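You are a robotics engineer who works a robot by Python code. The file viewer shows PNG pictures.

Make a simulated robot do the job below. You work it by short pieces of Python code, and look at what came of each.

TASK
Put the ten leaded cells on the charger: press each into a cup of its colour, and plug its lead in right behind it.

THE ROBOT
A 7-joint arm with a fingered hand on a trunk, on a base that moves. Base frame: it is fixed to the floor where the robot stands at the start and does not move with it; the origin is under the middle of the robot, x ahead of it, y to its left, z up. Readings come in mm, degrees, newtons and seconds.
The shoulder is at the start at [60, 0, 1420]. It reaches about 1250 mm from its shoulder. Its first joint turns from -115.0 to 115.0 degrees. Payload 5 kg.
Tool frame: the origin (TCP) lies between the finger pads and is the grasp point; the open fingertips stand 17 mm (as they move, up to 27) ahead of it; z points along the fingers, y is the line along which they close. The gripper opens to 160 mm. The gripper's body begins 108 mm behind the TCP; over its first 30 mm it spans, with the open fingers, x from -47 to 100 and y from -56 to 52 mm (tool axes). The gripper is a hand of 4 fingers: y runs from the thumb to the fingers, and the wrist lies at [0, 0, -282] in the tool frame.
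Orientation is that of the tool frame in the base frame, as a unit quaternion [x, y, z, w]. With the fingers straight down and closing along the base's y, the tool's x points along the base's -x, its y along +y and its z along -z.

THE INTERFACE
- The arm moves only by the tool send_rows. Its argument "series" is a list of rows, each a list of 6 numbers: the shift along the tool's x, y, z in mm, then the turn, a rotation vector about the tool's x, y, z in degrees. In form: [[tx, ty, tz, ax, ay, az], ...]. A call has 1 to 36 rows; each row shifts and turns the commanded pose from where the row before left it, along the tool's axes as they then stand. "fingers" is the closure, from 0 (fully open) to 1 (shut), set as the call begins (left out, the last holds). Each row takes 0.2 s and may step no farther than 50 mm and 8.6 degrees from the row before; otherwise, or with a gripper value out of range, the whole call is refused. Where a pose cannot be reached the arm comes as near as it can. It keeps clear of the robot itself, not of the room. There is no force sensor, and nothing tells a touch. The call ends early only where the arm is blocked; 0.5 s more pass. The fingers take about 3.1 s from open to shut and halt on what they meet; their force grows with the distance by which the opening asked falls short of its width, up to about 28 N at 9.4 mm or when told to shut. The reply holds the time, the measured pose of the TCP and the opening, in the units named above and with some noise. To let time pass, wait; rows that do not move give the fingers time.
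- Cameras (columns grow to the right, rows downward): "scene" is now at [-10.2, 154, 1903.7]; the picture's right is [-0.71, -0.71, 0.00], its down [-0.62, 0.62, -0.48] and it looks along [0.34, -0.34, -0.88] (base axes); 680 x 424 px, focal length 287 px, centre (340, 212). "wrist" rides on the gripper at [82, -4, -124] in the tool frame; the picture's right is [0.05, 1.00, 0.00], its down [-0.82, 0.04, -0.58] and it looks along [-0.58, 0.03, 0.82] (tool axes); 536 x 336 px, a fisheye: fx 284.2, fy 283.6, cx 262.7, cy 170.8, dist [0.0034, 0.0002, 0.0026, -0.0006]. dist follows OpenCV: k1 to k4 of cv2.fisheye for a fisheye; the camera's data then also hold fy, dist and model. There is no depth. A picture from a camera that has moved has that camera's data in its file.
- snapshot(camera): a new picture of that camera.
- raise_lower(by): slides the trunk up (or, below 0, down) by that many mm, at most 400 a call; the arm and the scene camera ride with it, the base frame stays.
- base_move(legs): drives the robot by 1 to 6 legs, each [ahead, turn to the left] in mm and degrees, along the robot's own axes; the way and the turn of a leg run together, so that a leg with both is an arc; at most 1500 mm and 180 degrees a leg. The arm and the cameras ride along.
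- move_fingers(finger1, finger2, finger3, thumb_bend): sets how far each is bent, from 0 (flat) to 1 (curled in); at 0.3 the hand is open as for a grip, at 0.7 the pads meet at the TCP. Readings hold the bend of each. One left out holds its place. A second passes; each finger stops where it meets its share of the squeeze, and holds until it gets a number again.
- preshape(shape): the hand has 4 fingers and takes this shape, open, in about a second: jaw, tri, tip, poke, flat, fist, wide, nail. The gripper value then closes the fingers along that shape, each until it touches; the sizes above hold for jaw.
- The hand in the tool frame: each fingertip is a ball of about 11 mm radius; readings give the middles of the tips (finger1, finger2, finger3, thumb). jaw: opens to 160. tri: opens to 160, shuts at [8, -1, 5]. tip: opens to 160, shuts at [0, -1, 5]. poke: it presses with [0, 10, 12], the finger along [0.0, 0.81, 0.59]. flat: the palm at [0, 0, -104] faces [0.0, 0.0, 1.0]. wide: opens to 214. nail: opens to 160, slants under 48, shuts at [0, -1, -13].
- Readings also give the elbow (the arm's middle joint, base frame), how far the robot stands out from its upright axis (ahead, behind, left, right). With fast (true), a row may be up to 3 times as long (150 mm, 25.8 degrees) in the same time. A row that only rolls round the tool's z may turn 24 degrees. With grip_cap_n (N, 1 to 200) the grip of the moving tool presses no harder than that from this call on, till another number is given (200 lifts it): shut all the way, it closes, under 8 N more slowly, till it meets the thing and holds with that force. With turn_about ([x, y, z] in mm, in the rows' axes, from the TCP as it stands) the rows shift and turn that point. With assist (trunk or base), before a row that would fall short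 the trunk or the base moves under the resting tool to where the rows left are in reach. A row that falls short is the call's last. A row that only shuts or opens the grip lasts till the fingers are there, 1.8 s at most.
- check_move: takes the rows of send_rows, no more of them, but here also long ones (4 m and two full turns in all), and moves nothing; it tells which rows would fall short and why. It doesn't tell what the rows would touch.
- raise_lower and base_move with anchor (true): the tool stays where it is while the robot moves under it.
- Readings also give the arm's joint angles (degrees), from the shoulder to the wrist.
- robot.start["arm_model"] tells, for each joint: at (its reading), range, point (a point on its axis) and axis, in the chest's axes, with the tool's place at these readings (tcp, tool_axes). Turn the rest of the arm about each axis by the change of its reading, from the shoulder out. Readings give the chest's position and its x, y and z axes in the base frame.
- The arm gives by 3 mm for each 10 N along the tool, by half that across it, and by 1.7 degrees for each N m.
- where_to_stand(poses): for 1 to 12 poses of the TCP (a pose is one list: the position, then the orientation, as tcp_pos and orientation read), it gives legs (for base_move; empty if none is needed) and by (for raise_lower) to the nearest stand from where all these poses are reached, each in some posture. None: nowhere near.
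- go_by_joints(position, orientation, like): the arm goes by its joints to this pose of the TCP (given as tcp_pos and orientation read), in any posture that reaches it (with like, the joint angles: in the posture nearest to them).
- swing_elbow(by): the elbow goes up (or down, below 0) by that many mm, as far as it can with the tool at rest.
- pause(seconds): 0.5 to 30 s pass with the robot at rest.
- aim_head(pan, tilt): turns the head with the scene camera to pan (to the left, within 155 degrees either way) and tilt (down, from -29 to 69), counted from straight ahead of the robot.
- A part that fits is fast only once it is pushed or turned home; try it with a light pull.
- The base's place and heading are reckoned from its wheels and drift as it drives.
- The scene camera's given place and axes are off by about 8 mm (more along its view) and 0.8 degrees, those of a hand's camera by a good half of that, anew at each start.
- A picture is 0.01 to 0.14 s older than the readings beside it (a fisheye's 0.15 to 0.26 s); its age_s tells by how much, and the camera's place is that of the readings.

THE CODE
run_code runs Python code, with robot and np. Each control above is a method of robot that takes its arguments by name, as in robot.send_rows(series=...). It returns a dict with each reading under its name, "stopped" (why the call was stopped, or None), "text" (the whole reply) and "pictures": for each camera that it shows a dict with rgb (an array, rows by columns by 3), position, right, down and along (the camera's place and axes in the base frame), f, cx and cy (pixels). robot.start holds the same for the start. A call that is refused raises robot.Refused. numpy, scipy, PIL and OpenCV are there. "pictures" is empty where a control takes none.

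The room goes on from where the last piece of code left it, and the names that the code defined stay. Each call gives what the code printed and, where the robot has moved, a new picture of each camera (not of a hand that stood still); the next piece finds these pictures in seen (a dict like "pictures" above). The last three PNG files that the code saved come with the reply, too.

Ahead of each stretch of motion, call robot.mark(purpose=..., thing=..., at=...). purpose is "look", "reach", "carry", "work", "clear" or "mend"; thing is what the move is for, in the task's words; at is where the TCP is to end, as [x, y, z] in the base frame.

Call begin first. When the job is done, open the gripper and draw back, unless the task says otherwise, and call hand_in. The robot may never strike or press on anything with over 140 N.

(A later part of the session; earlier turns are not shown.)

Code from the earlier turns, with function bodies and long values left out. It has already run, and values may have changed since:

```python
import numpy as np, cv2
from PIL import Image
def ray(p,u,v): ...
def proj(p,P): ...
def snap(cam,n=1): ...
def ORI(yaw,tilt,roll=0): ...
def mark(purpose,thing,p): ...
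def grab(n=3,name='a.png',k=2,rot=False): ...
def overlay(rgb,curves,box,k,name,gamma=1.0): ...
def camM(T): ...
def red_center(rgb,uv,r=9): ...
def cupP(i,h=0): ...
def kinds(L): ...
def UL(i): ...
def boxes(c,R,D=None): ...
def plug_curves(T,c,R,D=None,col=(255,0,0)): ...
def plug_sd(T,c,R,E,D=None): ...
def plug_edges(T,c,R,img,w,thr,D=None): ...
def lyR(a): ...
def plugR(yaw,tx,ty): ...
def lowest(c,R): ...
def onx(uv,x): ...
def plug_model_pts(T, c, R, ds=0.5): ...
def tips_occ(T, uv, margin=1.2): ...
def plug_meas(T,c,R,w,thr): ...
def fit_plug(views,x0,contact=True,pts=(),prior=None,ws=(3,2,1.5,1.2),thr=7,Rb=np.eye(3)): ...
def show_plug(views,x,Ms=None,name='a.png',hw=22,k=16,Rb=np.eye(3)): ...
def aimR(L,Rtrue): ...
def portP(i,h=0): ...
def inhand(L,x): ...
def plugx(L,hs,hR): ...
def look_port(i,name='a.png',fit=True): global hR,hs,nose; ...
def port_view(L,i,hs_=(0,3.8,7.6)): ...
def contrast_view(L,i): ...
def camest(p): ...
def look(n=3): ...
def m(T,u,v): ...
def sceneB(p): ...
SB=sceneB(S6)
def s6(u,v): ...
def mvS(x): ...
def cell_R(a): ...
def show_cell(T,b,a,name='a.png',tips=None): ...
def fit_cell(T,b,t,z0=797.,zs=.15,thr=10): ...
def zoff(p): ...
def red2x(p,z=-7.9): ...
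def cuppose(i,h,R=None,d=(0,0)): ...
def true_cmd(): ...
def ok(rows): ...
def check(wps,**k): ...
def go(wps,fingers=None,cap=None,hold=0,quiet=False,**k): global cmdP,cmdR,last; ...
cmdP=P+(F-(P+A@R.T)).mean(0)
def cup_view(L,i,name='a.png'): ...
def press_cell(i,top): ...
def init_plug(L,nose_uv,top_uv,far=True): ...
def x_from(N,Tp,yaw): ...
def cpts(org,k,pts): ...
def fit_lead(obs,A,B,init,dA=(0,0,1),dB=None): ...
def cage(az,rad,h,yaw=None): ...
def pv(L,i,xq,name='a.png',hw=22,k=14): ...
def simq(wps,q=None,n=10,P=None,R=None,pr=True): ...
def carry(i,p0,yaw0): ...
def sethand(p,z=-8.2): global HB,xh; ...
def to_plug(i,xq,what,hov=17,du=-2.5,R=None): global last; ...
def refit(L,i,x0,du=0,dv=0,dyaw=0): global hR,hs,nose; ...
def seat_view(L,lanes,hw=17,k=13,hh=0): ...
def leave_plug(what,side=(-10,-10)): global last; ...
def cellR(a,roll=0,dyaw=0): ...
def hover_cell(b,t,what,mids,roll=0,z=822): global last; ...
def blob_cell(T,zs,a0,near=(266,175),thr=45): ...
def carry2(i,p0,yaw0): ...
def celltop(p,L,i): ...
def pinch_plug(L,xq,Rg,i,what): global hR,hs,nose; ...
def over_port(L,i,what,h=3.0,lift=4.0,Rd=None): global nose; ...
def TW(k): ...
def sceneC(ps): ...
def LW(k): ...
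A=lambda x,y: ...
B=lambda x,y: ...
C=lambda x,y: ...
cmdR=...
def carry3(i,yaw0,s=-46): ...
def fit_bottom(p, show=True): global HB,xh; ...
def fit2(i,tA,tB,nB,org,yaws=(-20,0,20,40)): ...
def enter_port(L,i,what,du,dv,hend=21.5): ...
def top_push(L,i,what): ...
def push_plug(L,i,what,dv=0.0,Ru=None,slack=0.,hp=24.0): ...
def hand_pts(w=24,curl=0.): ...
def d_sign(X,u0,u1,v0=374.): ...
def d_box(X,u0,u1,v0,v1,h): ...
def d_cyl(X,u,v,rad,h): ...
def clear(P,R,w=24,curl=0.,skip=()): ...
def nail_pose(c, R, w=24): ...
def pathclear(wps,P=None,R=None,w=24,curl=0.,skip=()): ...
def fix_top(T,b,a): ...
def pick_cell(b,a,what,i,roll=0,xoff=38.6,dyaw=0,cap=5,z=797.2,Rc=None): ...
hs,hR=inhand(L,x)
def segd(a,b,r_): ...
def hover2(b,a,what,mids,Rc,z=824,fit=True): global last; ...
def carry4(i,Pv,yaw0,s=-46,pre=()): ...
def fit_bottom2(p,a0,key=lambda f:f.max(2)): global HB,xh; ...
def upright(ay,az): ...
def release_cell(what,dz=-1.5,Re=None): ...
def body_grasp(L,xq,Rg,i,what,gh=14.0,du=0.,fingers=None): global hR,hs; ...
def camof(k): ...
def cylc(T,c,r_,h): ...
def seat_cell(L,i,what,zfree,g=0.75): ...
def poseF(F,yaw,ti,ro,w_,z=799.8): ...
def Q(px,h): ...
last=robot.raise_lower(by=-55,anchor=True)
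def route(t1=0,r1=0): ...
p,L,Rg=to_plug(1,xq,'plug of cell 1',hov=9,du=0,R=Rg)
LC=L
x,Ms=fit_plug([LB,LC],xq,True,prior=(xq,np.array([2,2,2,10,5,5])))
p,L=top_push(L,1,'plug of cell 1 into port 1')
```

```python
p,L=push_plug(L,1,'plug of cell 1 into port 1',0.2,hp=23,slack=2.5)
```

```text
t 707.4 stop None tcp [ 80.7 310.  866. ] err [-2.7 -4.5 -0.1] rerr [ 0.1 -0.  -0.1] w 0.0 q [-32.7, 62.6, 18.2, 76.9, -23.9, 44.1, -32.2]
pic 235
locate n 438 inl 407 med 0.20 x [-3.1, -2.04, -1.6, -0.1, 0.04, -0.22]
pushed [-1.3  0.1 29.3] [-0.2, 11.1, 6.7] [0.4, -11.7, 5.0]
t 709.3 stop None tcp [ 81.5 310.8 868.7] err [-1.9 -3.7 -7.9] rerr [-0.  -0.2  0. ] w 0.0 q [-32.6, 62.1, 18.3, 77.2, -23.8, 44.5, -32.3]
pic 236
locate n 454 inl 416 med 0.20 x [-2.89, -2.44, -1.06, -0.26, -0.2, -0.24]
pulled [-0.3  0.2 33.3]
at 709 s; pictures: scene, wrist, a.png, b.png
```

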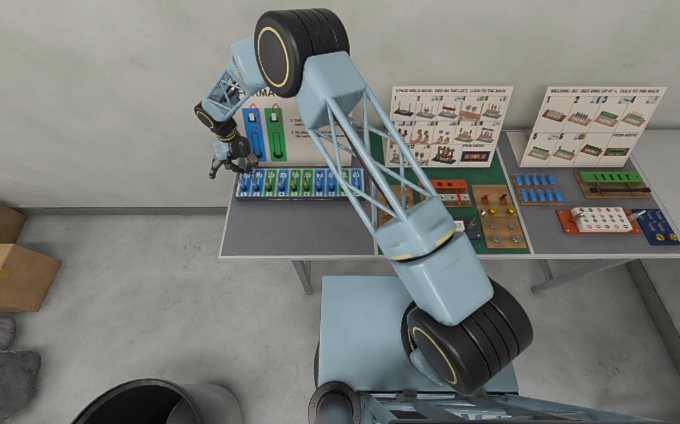

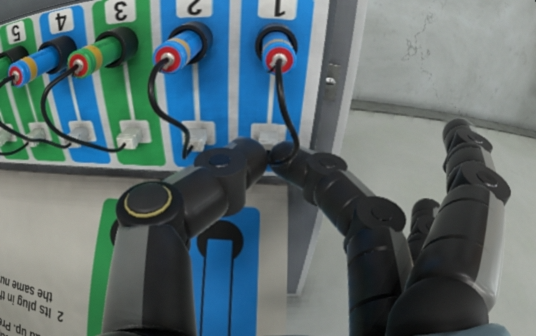

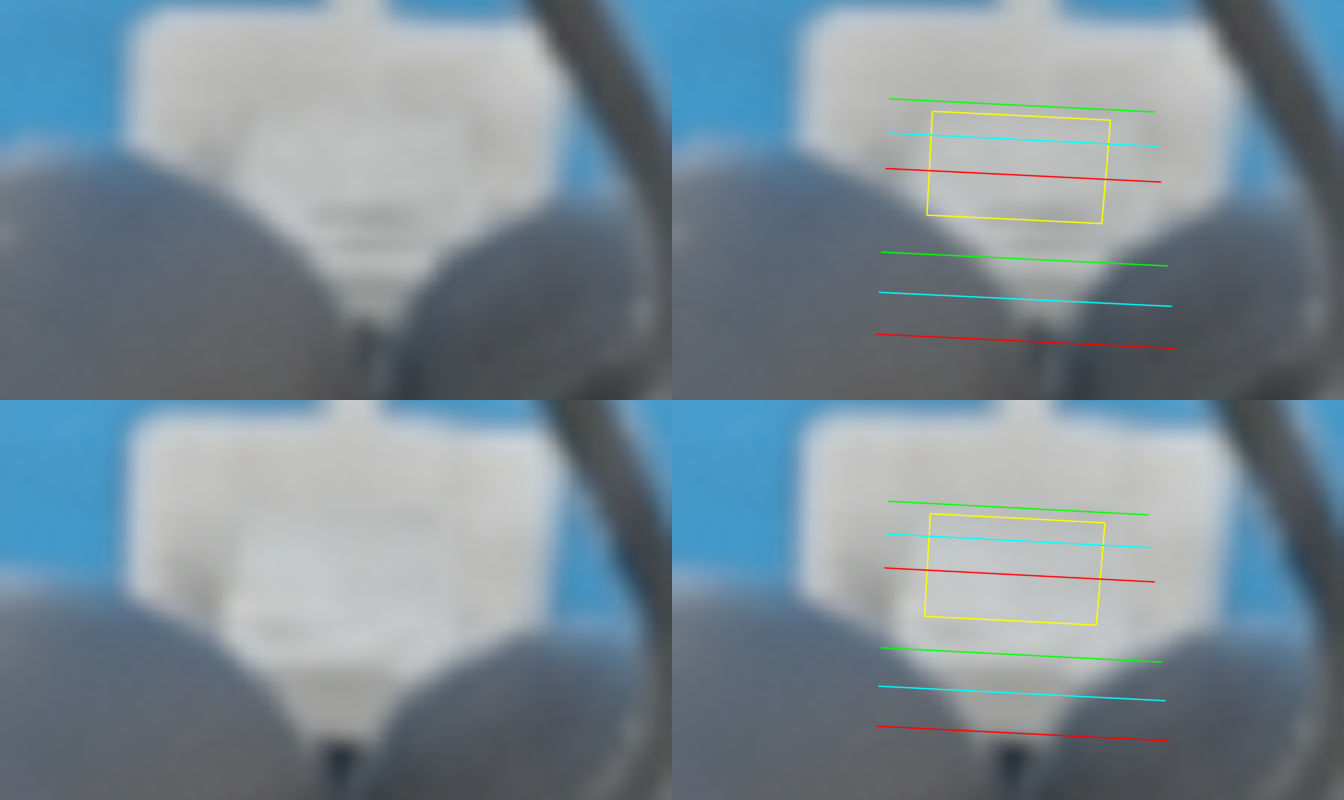

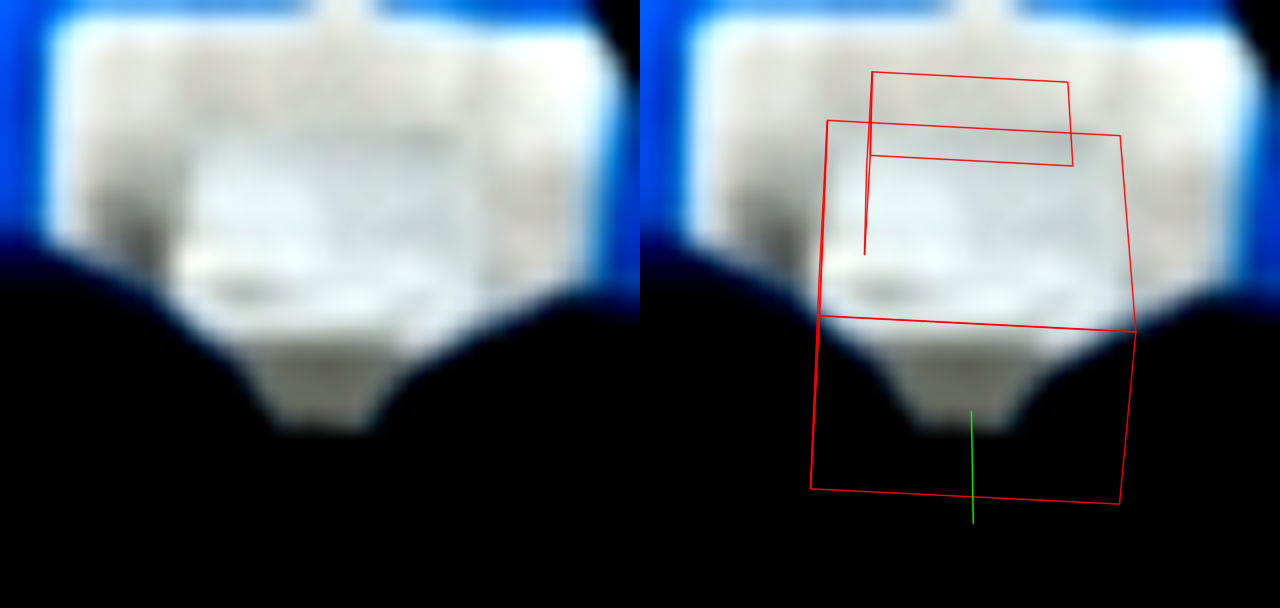

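```python
pe=np.array([270,215,1010.]);Re=ORI(180,-8)
mark('clear','plug of cell 1',pe)
go([(cmdP+[0,0,-2],cmdR)],fingers=0.84,cap=200,hold=2,quiet=True)
go([(cmdP+[0,0,30],cmdR,15),(cmdP+[0,-3,80],cmdR,25),(cmdP+[12,-12,115],cmdR,25)],quiet=True)
go([(np.array([170,255,1012.]),ORI(180,-4),30),(pe,Re,25)],fingers=0.0,hold=7)
p,L=look(8);LZ=L
Image.fromarray(p['rgb']).resize((1608,1008),Image.LANCZOS).save('a.png')
```

```text
t 715.4 stop None tcp [ 268.7  212.4 1003.7] err [-1.3 -2.6 -6.3] rerr [-0.3 -0.   0.3] w 160.0 q [-26.9, 32.6, 14.6, 117.4, -28.0, 27.5, -27.8]
pic 237
locate n 986 inl 924 med 0.11 x [-2.88, -1.78, -0.13, -0.17, 0.25, 0.01]
at 715 s; pictures: scene, wrist, a.png
```

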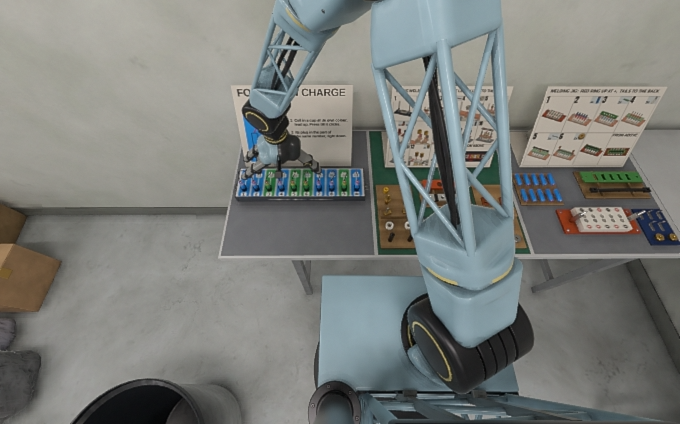

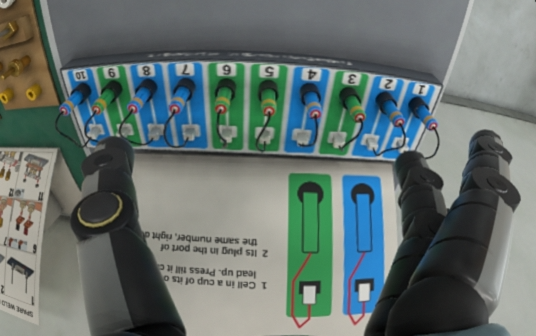

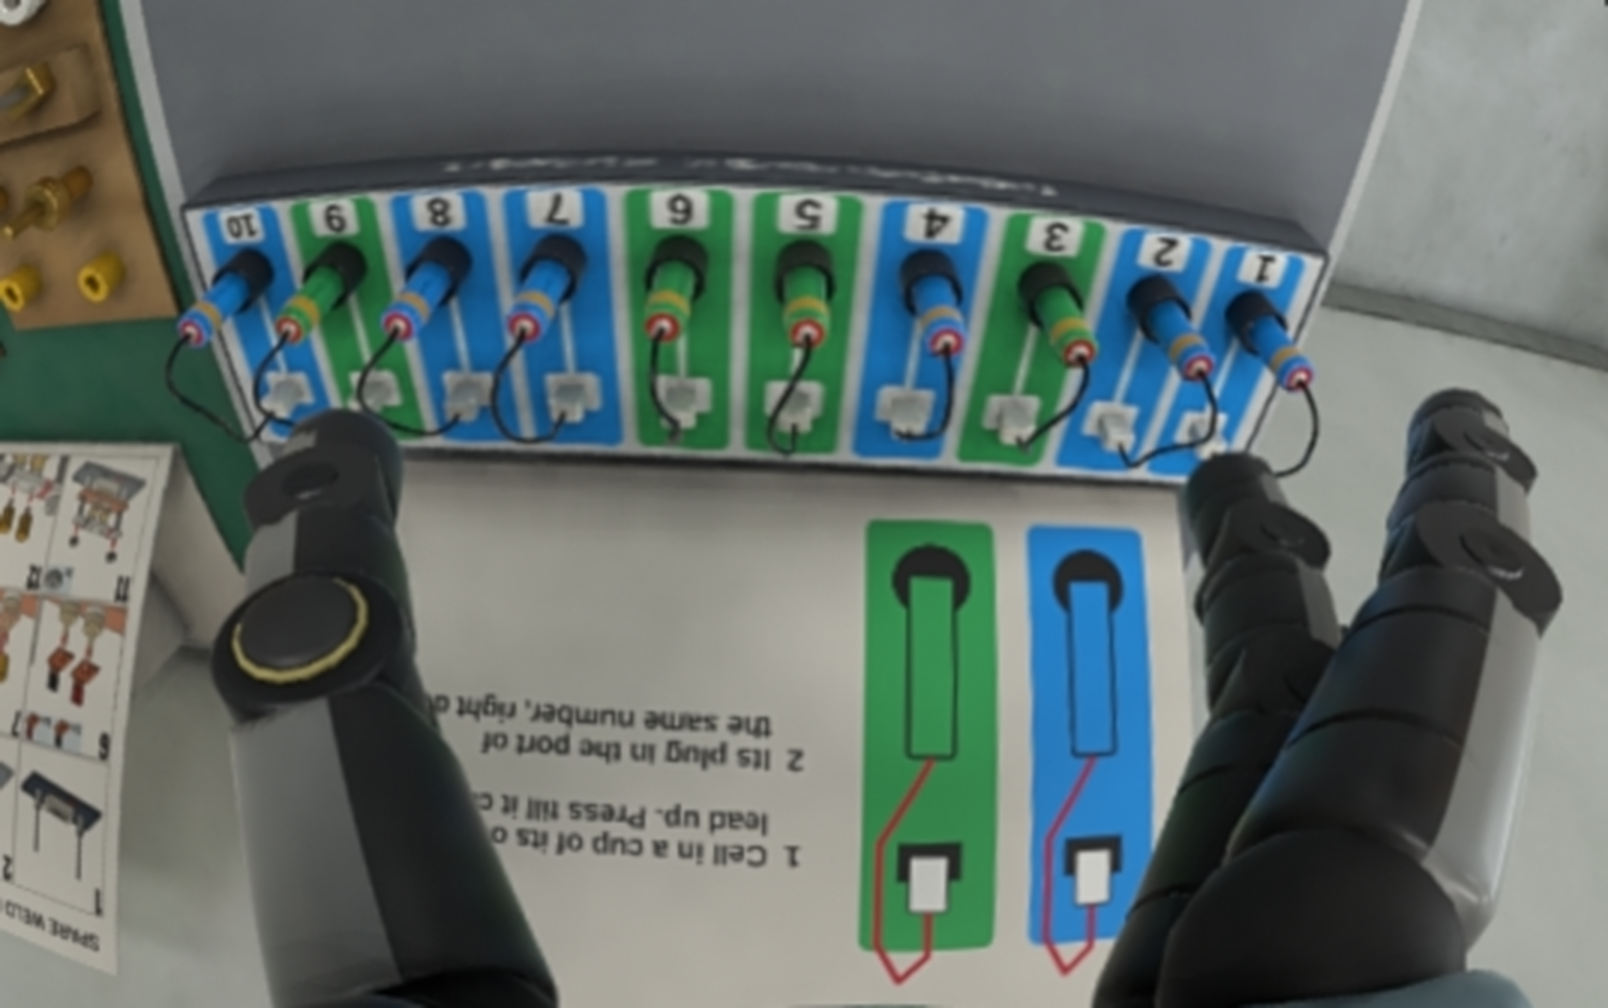

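```python
for i in range(1,11):
    uv=proj(L,cupP(i,48.5));rc=red_center(L['rgb'],np.round(uv).astype(int),r=7);rc=red_center(L['rgb'],rc,r=7);o,d_=ray(L,*rc);c=cupP(i)
    t=((c-o)[:2]@d_[:2])/(d_[:2]@d_[:2]);print(i,np.round(o+t*d_-c,1))
ims=[]
for i in range(1,11):
    u,v=proj(L,portP(i,8)).astype(int);box=(u-13,v-13,u+13,v+15)
    g=np.clip((L['rgb'].astype(float)-40)*1.7,0,255).astype(np.uint8)
    cv=[(np.array(c[0] if isinstance(c,tuple) else c),(255,0,0)) for c in plug_curves(L,portP(i,0),np.eye(3))][:3]
    ims.append(np.vstack([overlay(g,[],box,13,None),overlay(g,plug_curves(L,portP(i,0),np.eye(3)),box,13,None)]))
Image.fromarray(np.vstack([np.hstack(ims[:5]),np.hstack(ims[5:])])).save('a.png')
sc=snap('scene',8)
Image.fromarray(np.vstack([np.array(Image.fromarray(SB['rgb'][150:280,225:660]).resize((1740,520),Image.LANCZOS)),np.array(Image.fromarray(sc['rgb'][130:270,210:680]).resize((1740,518),Image.LANCZOS))])).save('b.png')
```

```text
1 [-1.6 -2.2 50.4]
2 [-1.5 -1.6 49.9]
3 [-1.9 -1.4 47.9]
4 [-1.9 -0.8 49.1]
5 [-1.4 -0.1 46.9]
6 [-0.4  0.1 47.3]
7 [ 0.4 -0.2 49.1]
8 [ 0.6 -0.5 48.6]
9 [-0.4  0.5 49. ]
10 [ 0.1 -0.2 49.2]
at 715 s; pictures: a.png, b.png
```

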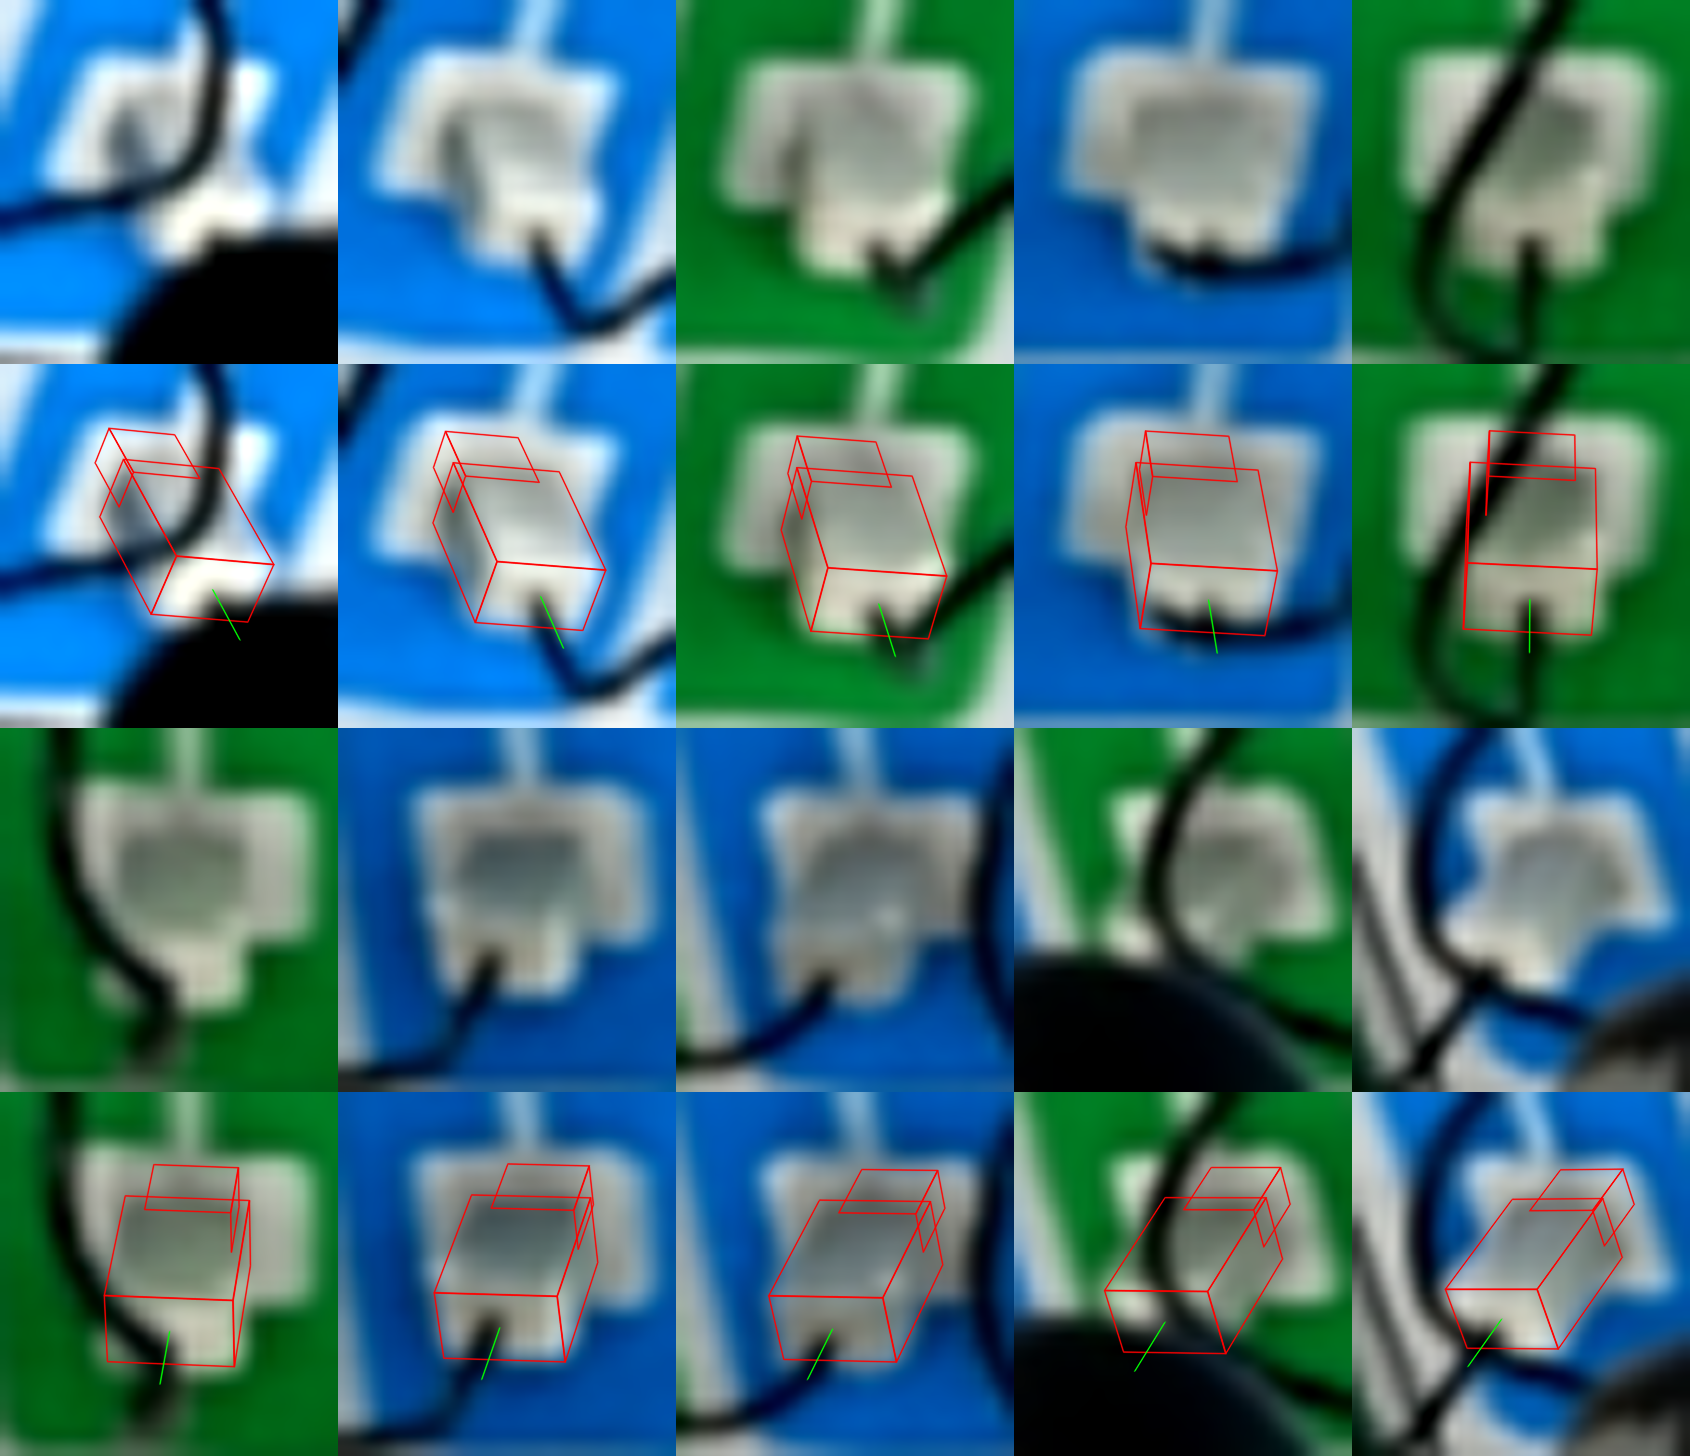

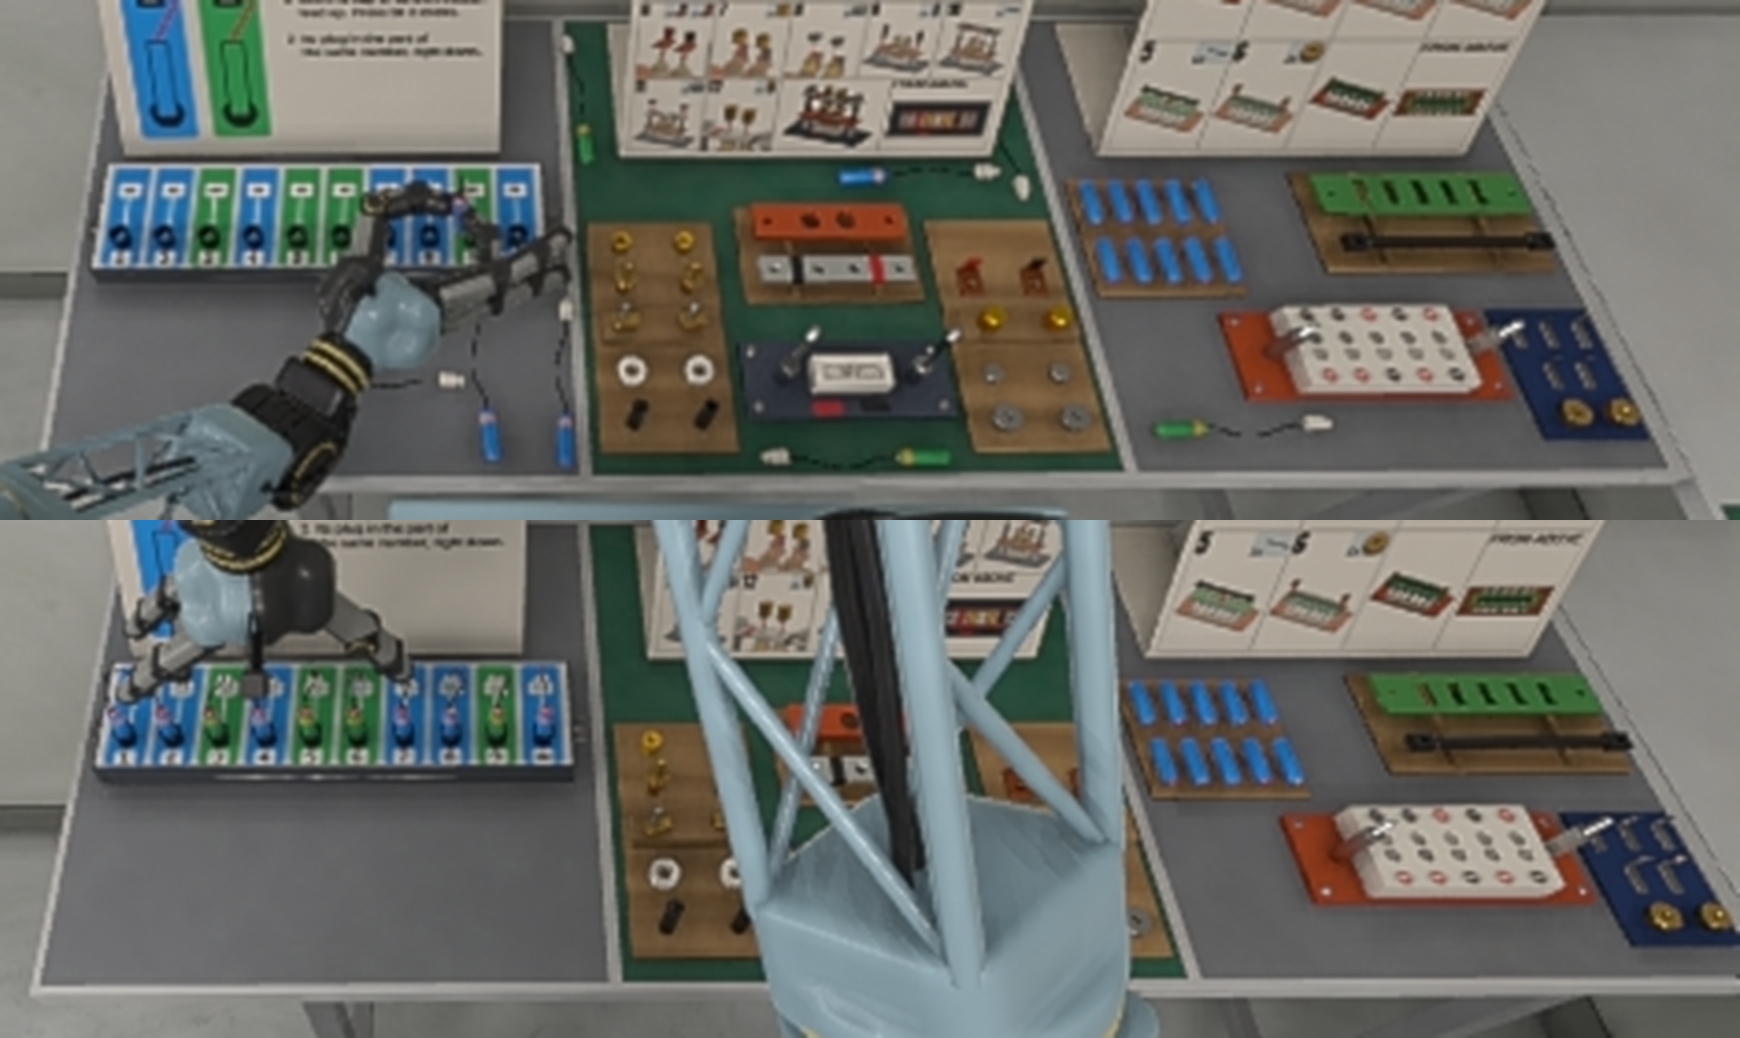

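```python
pe=np.array([250,95,1060.]);w=[(pe,cmdR,30)]
if check(w):
    mark('clear','the charger',pe)
    go(w,hold=1)
p=grab(4,name=None)
Image.fromarray(p['rgb']).resize((1340,840),Image.LANCZOS).save('a.png')
```

```text
5 every row is in reach
t 717.0 stop None tcp [ 250.5   92.8 1054.5] err [ 0.5 -2.2 -5.5] rerr [-0.2  0.   0.3] w 160.0 q [-34.4, 22.0, 16.8, 127.4, -25.8, 28.6, -19.0]
pic 238
at 717 s; pictures: scene, wrist, a.png
```

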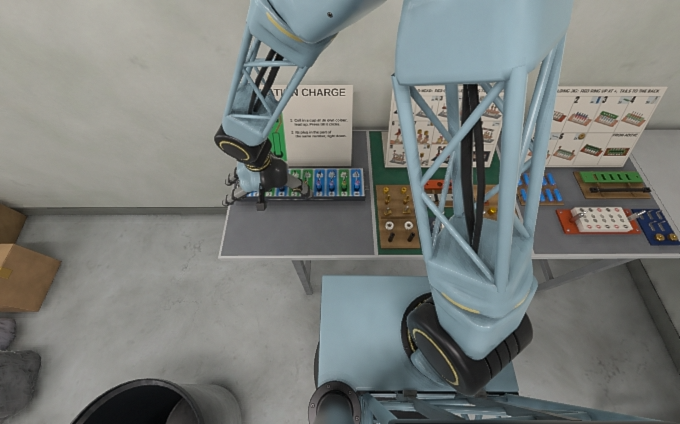

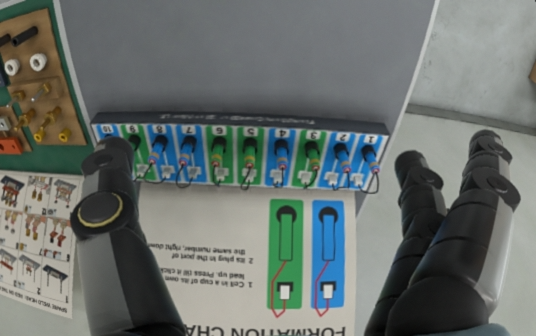

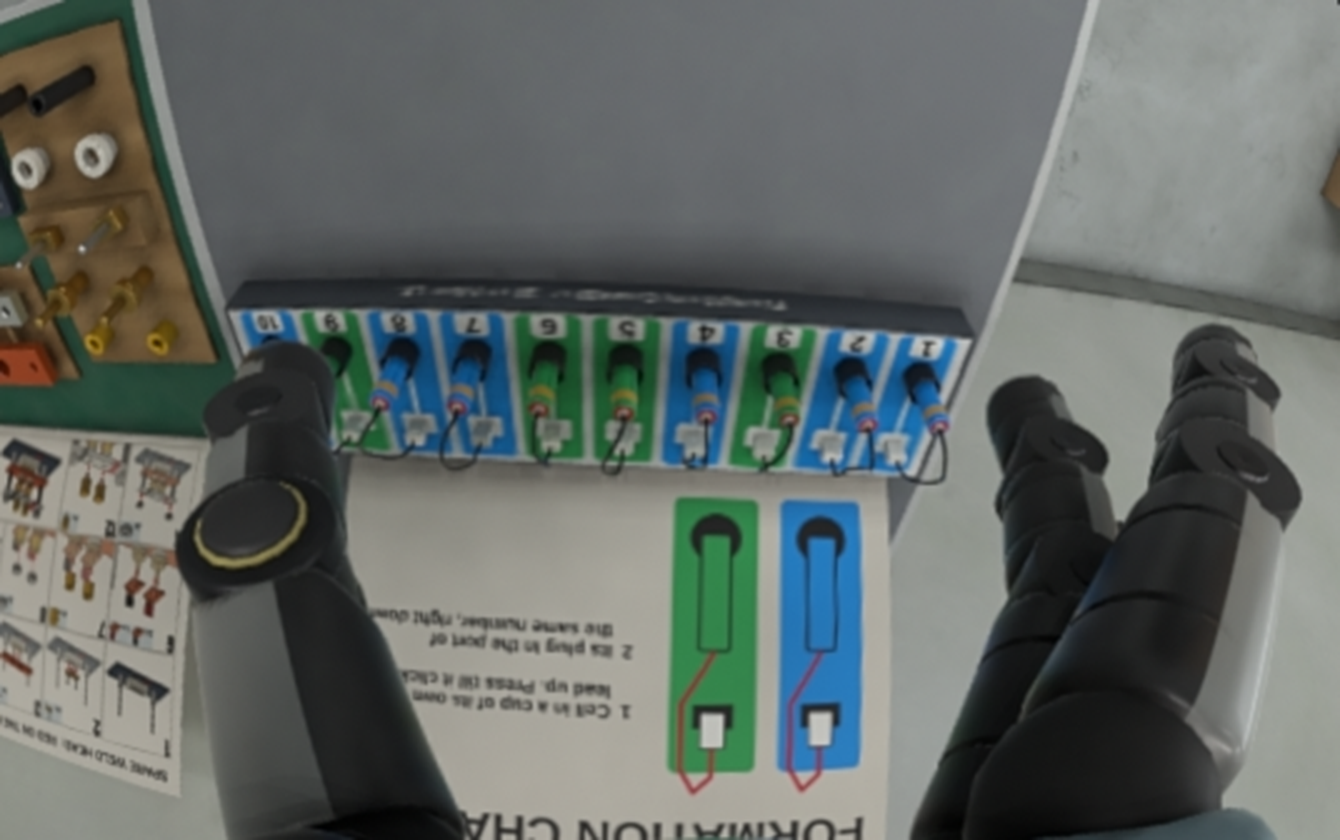

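Request:
hand_in()

```text
Handed in.
```

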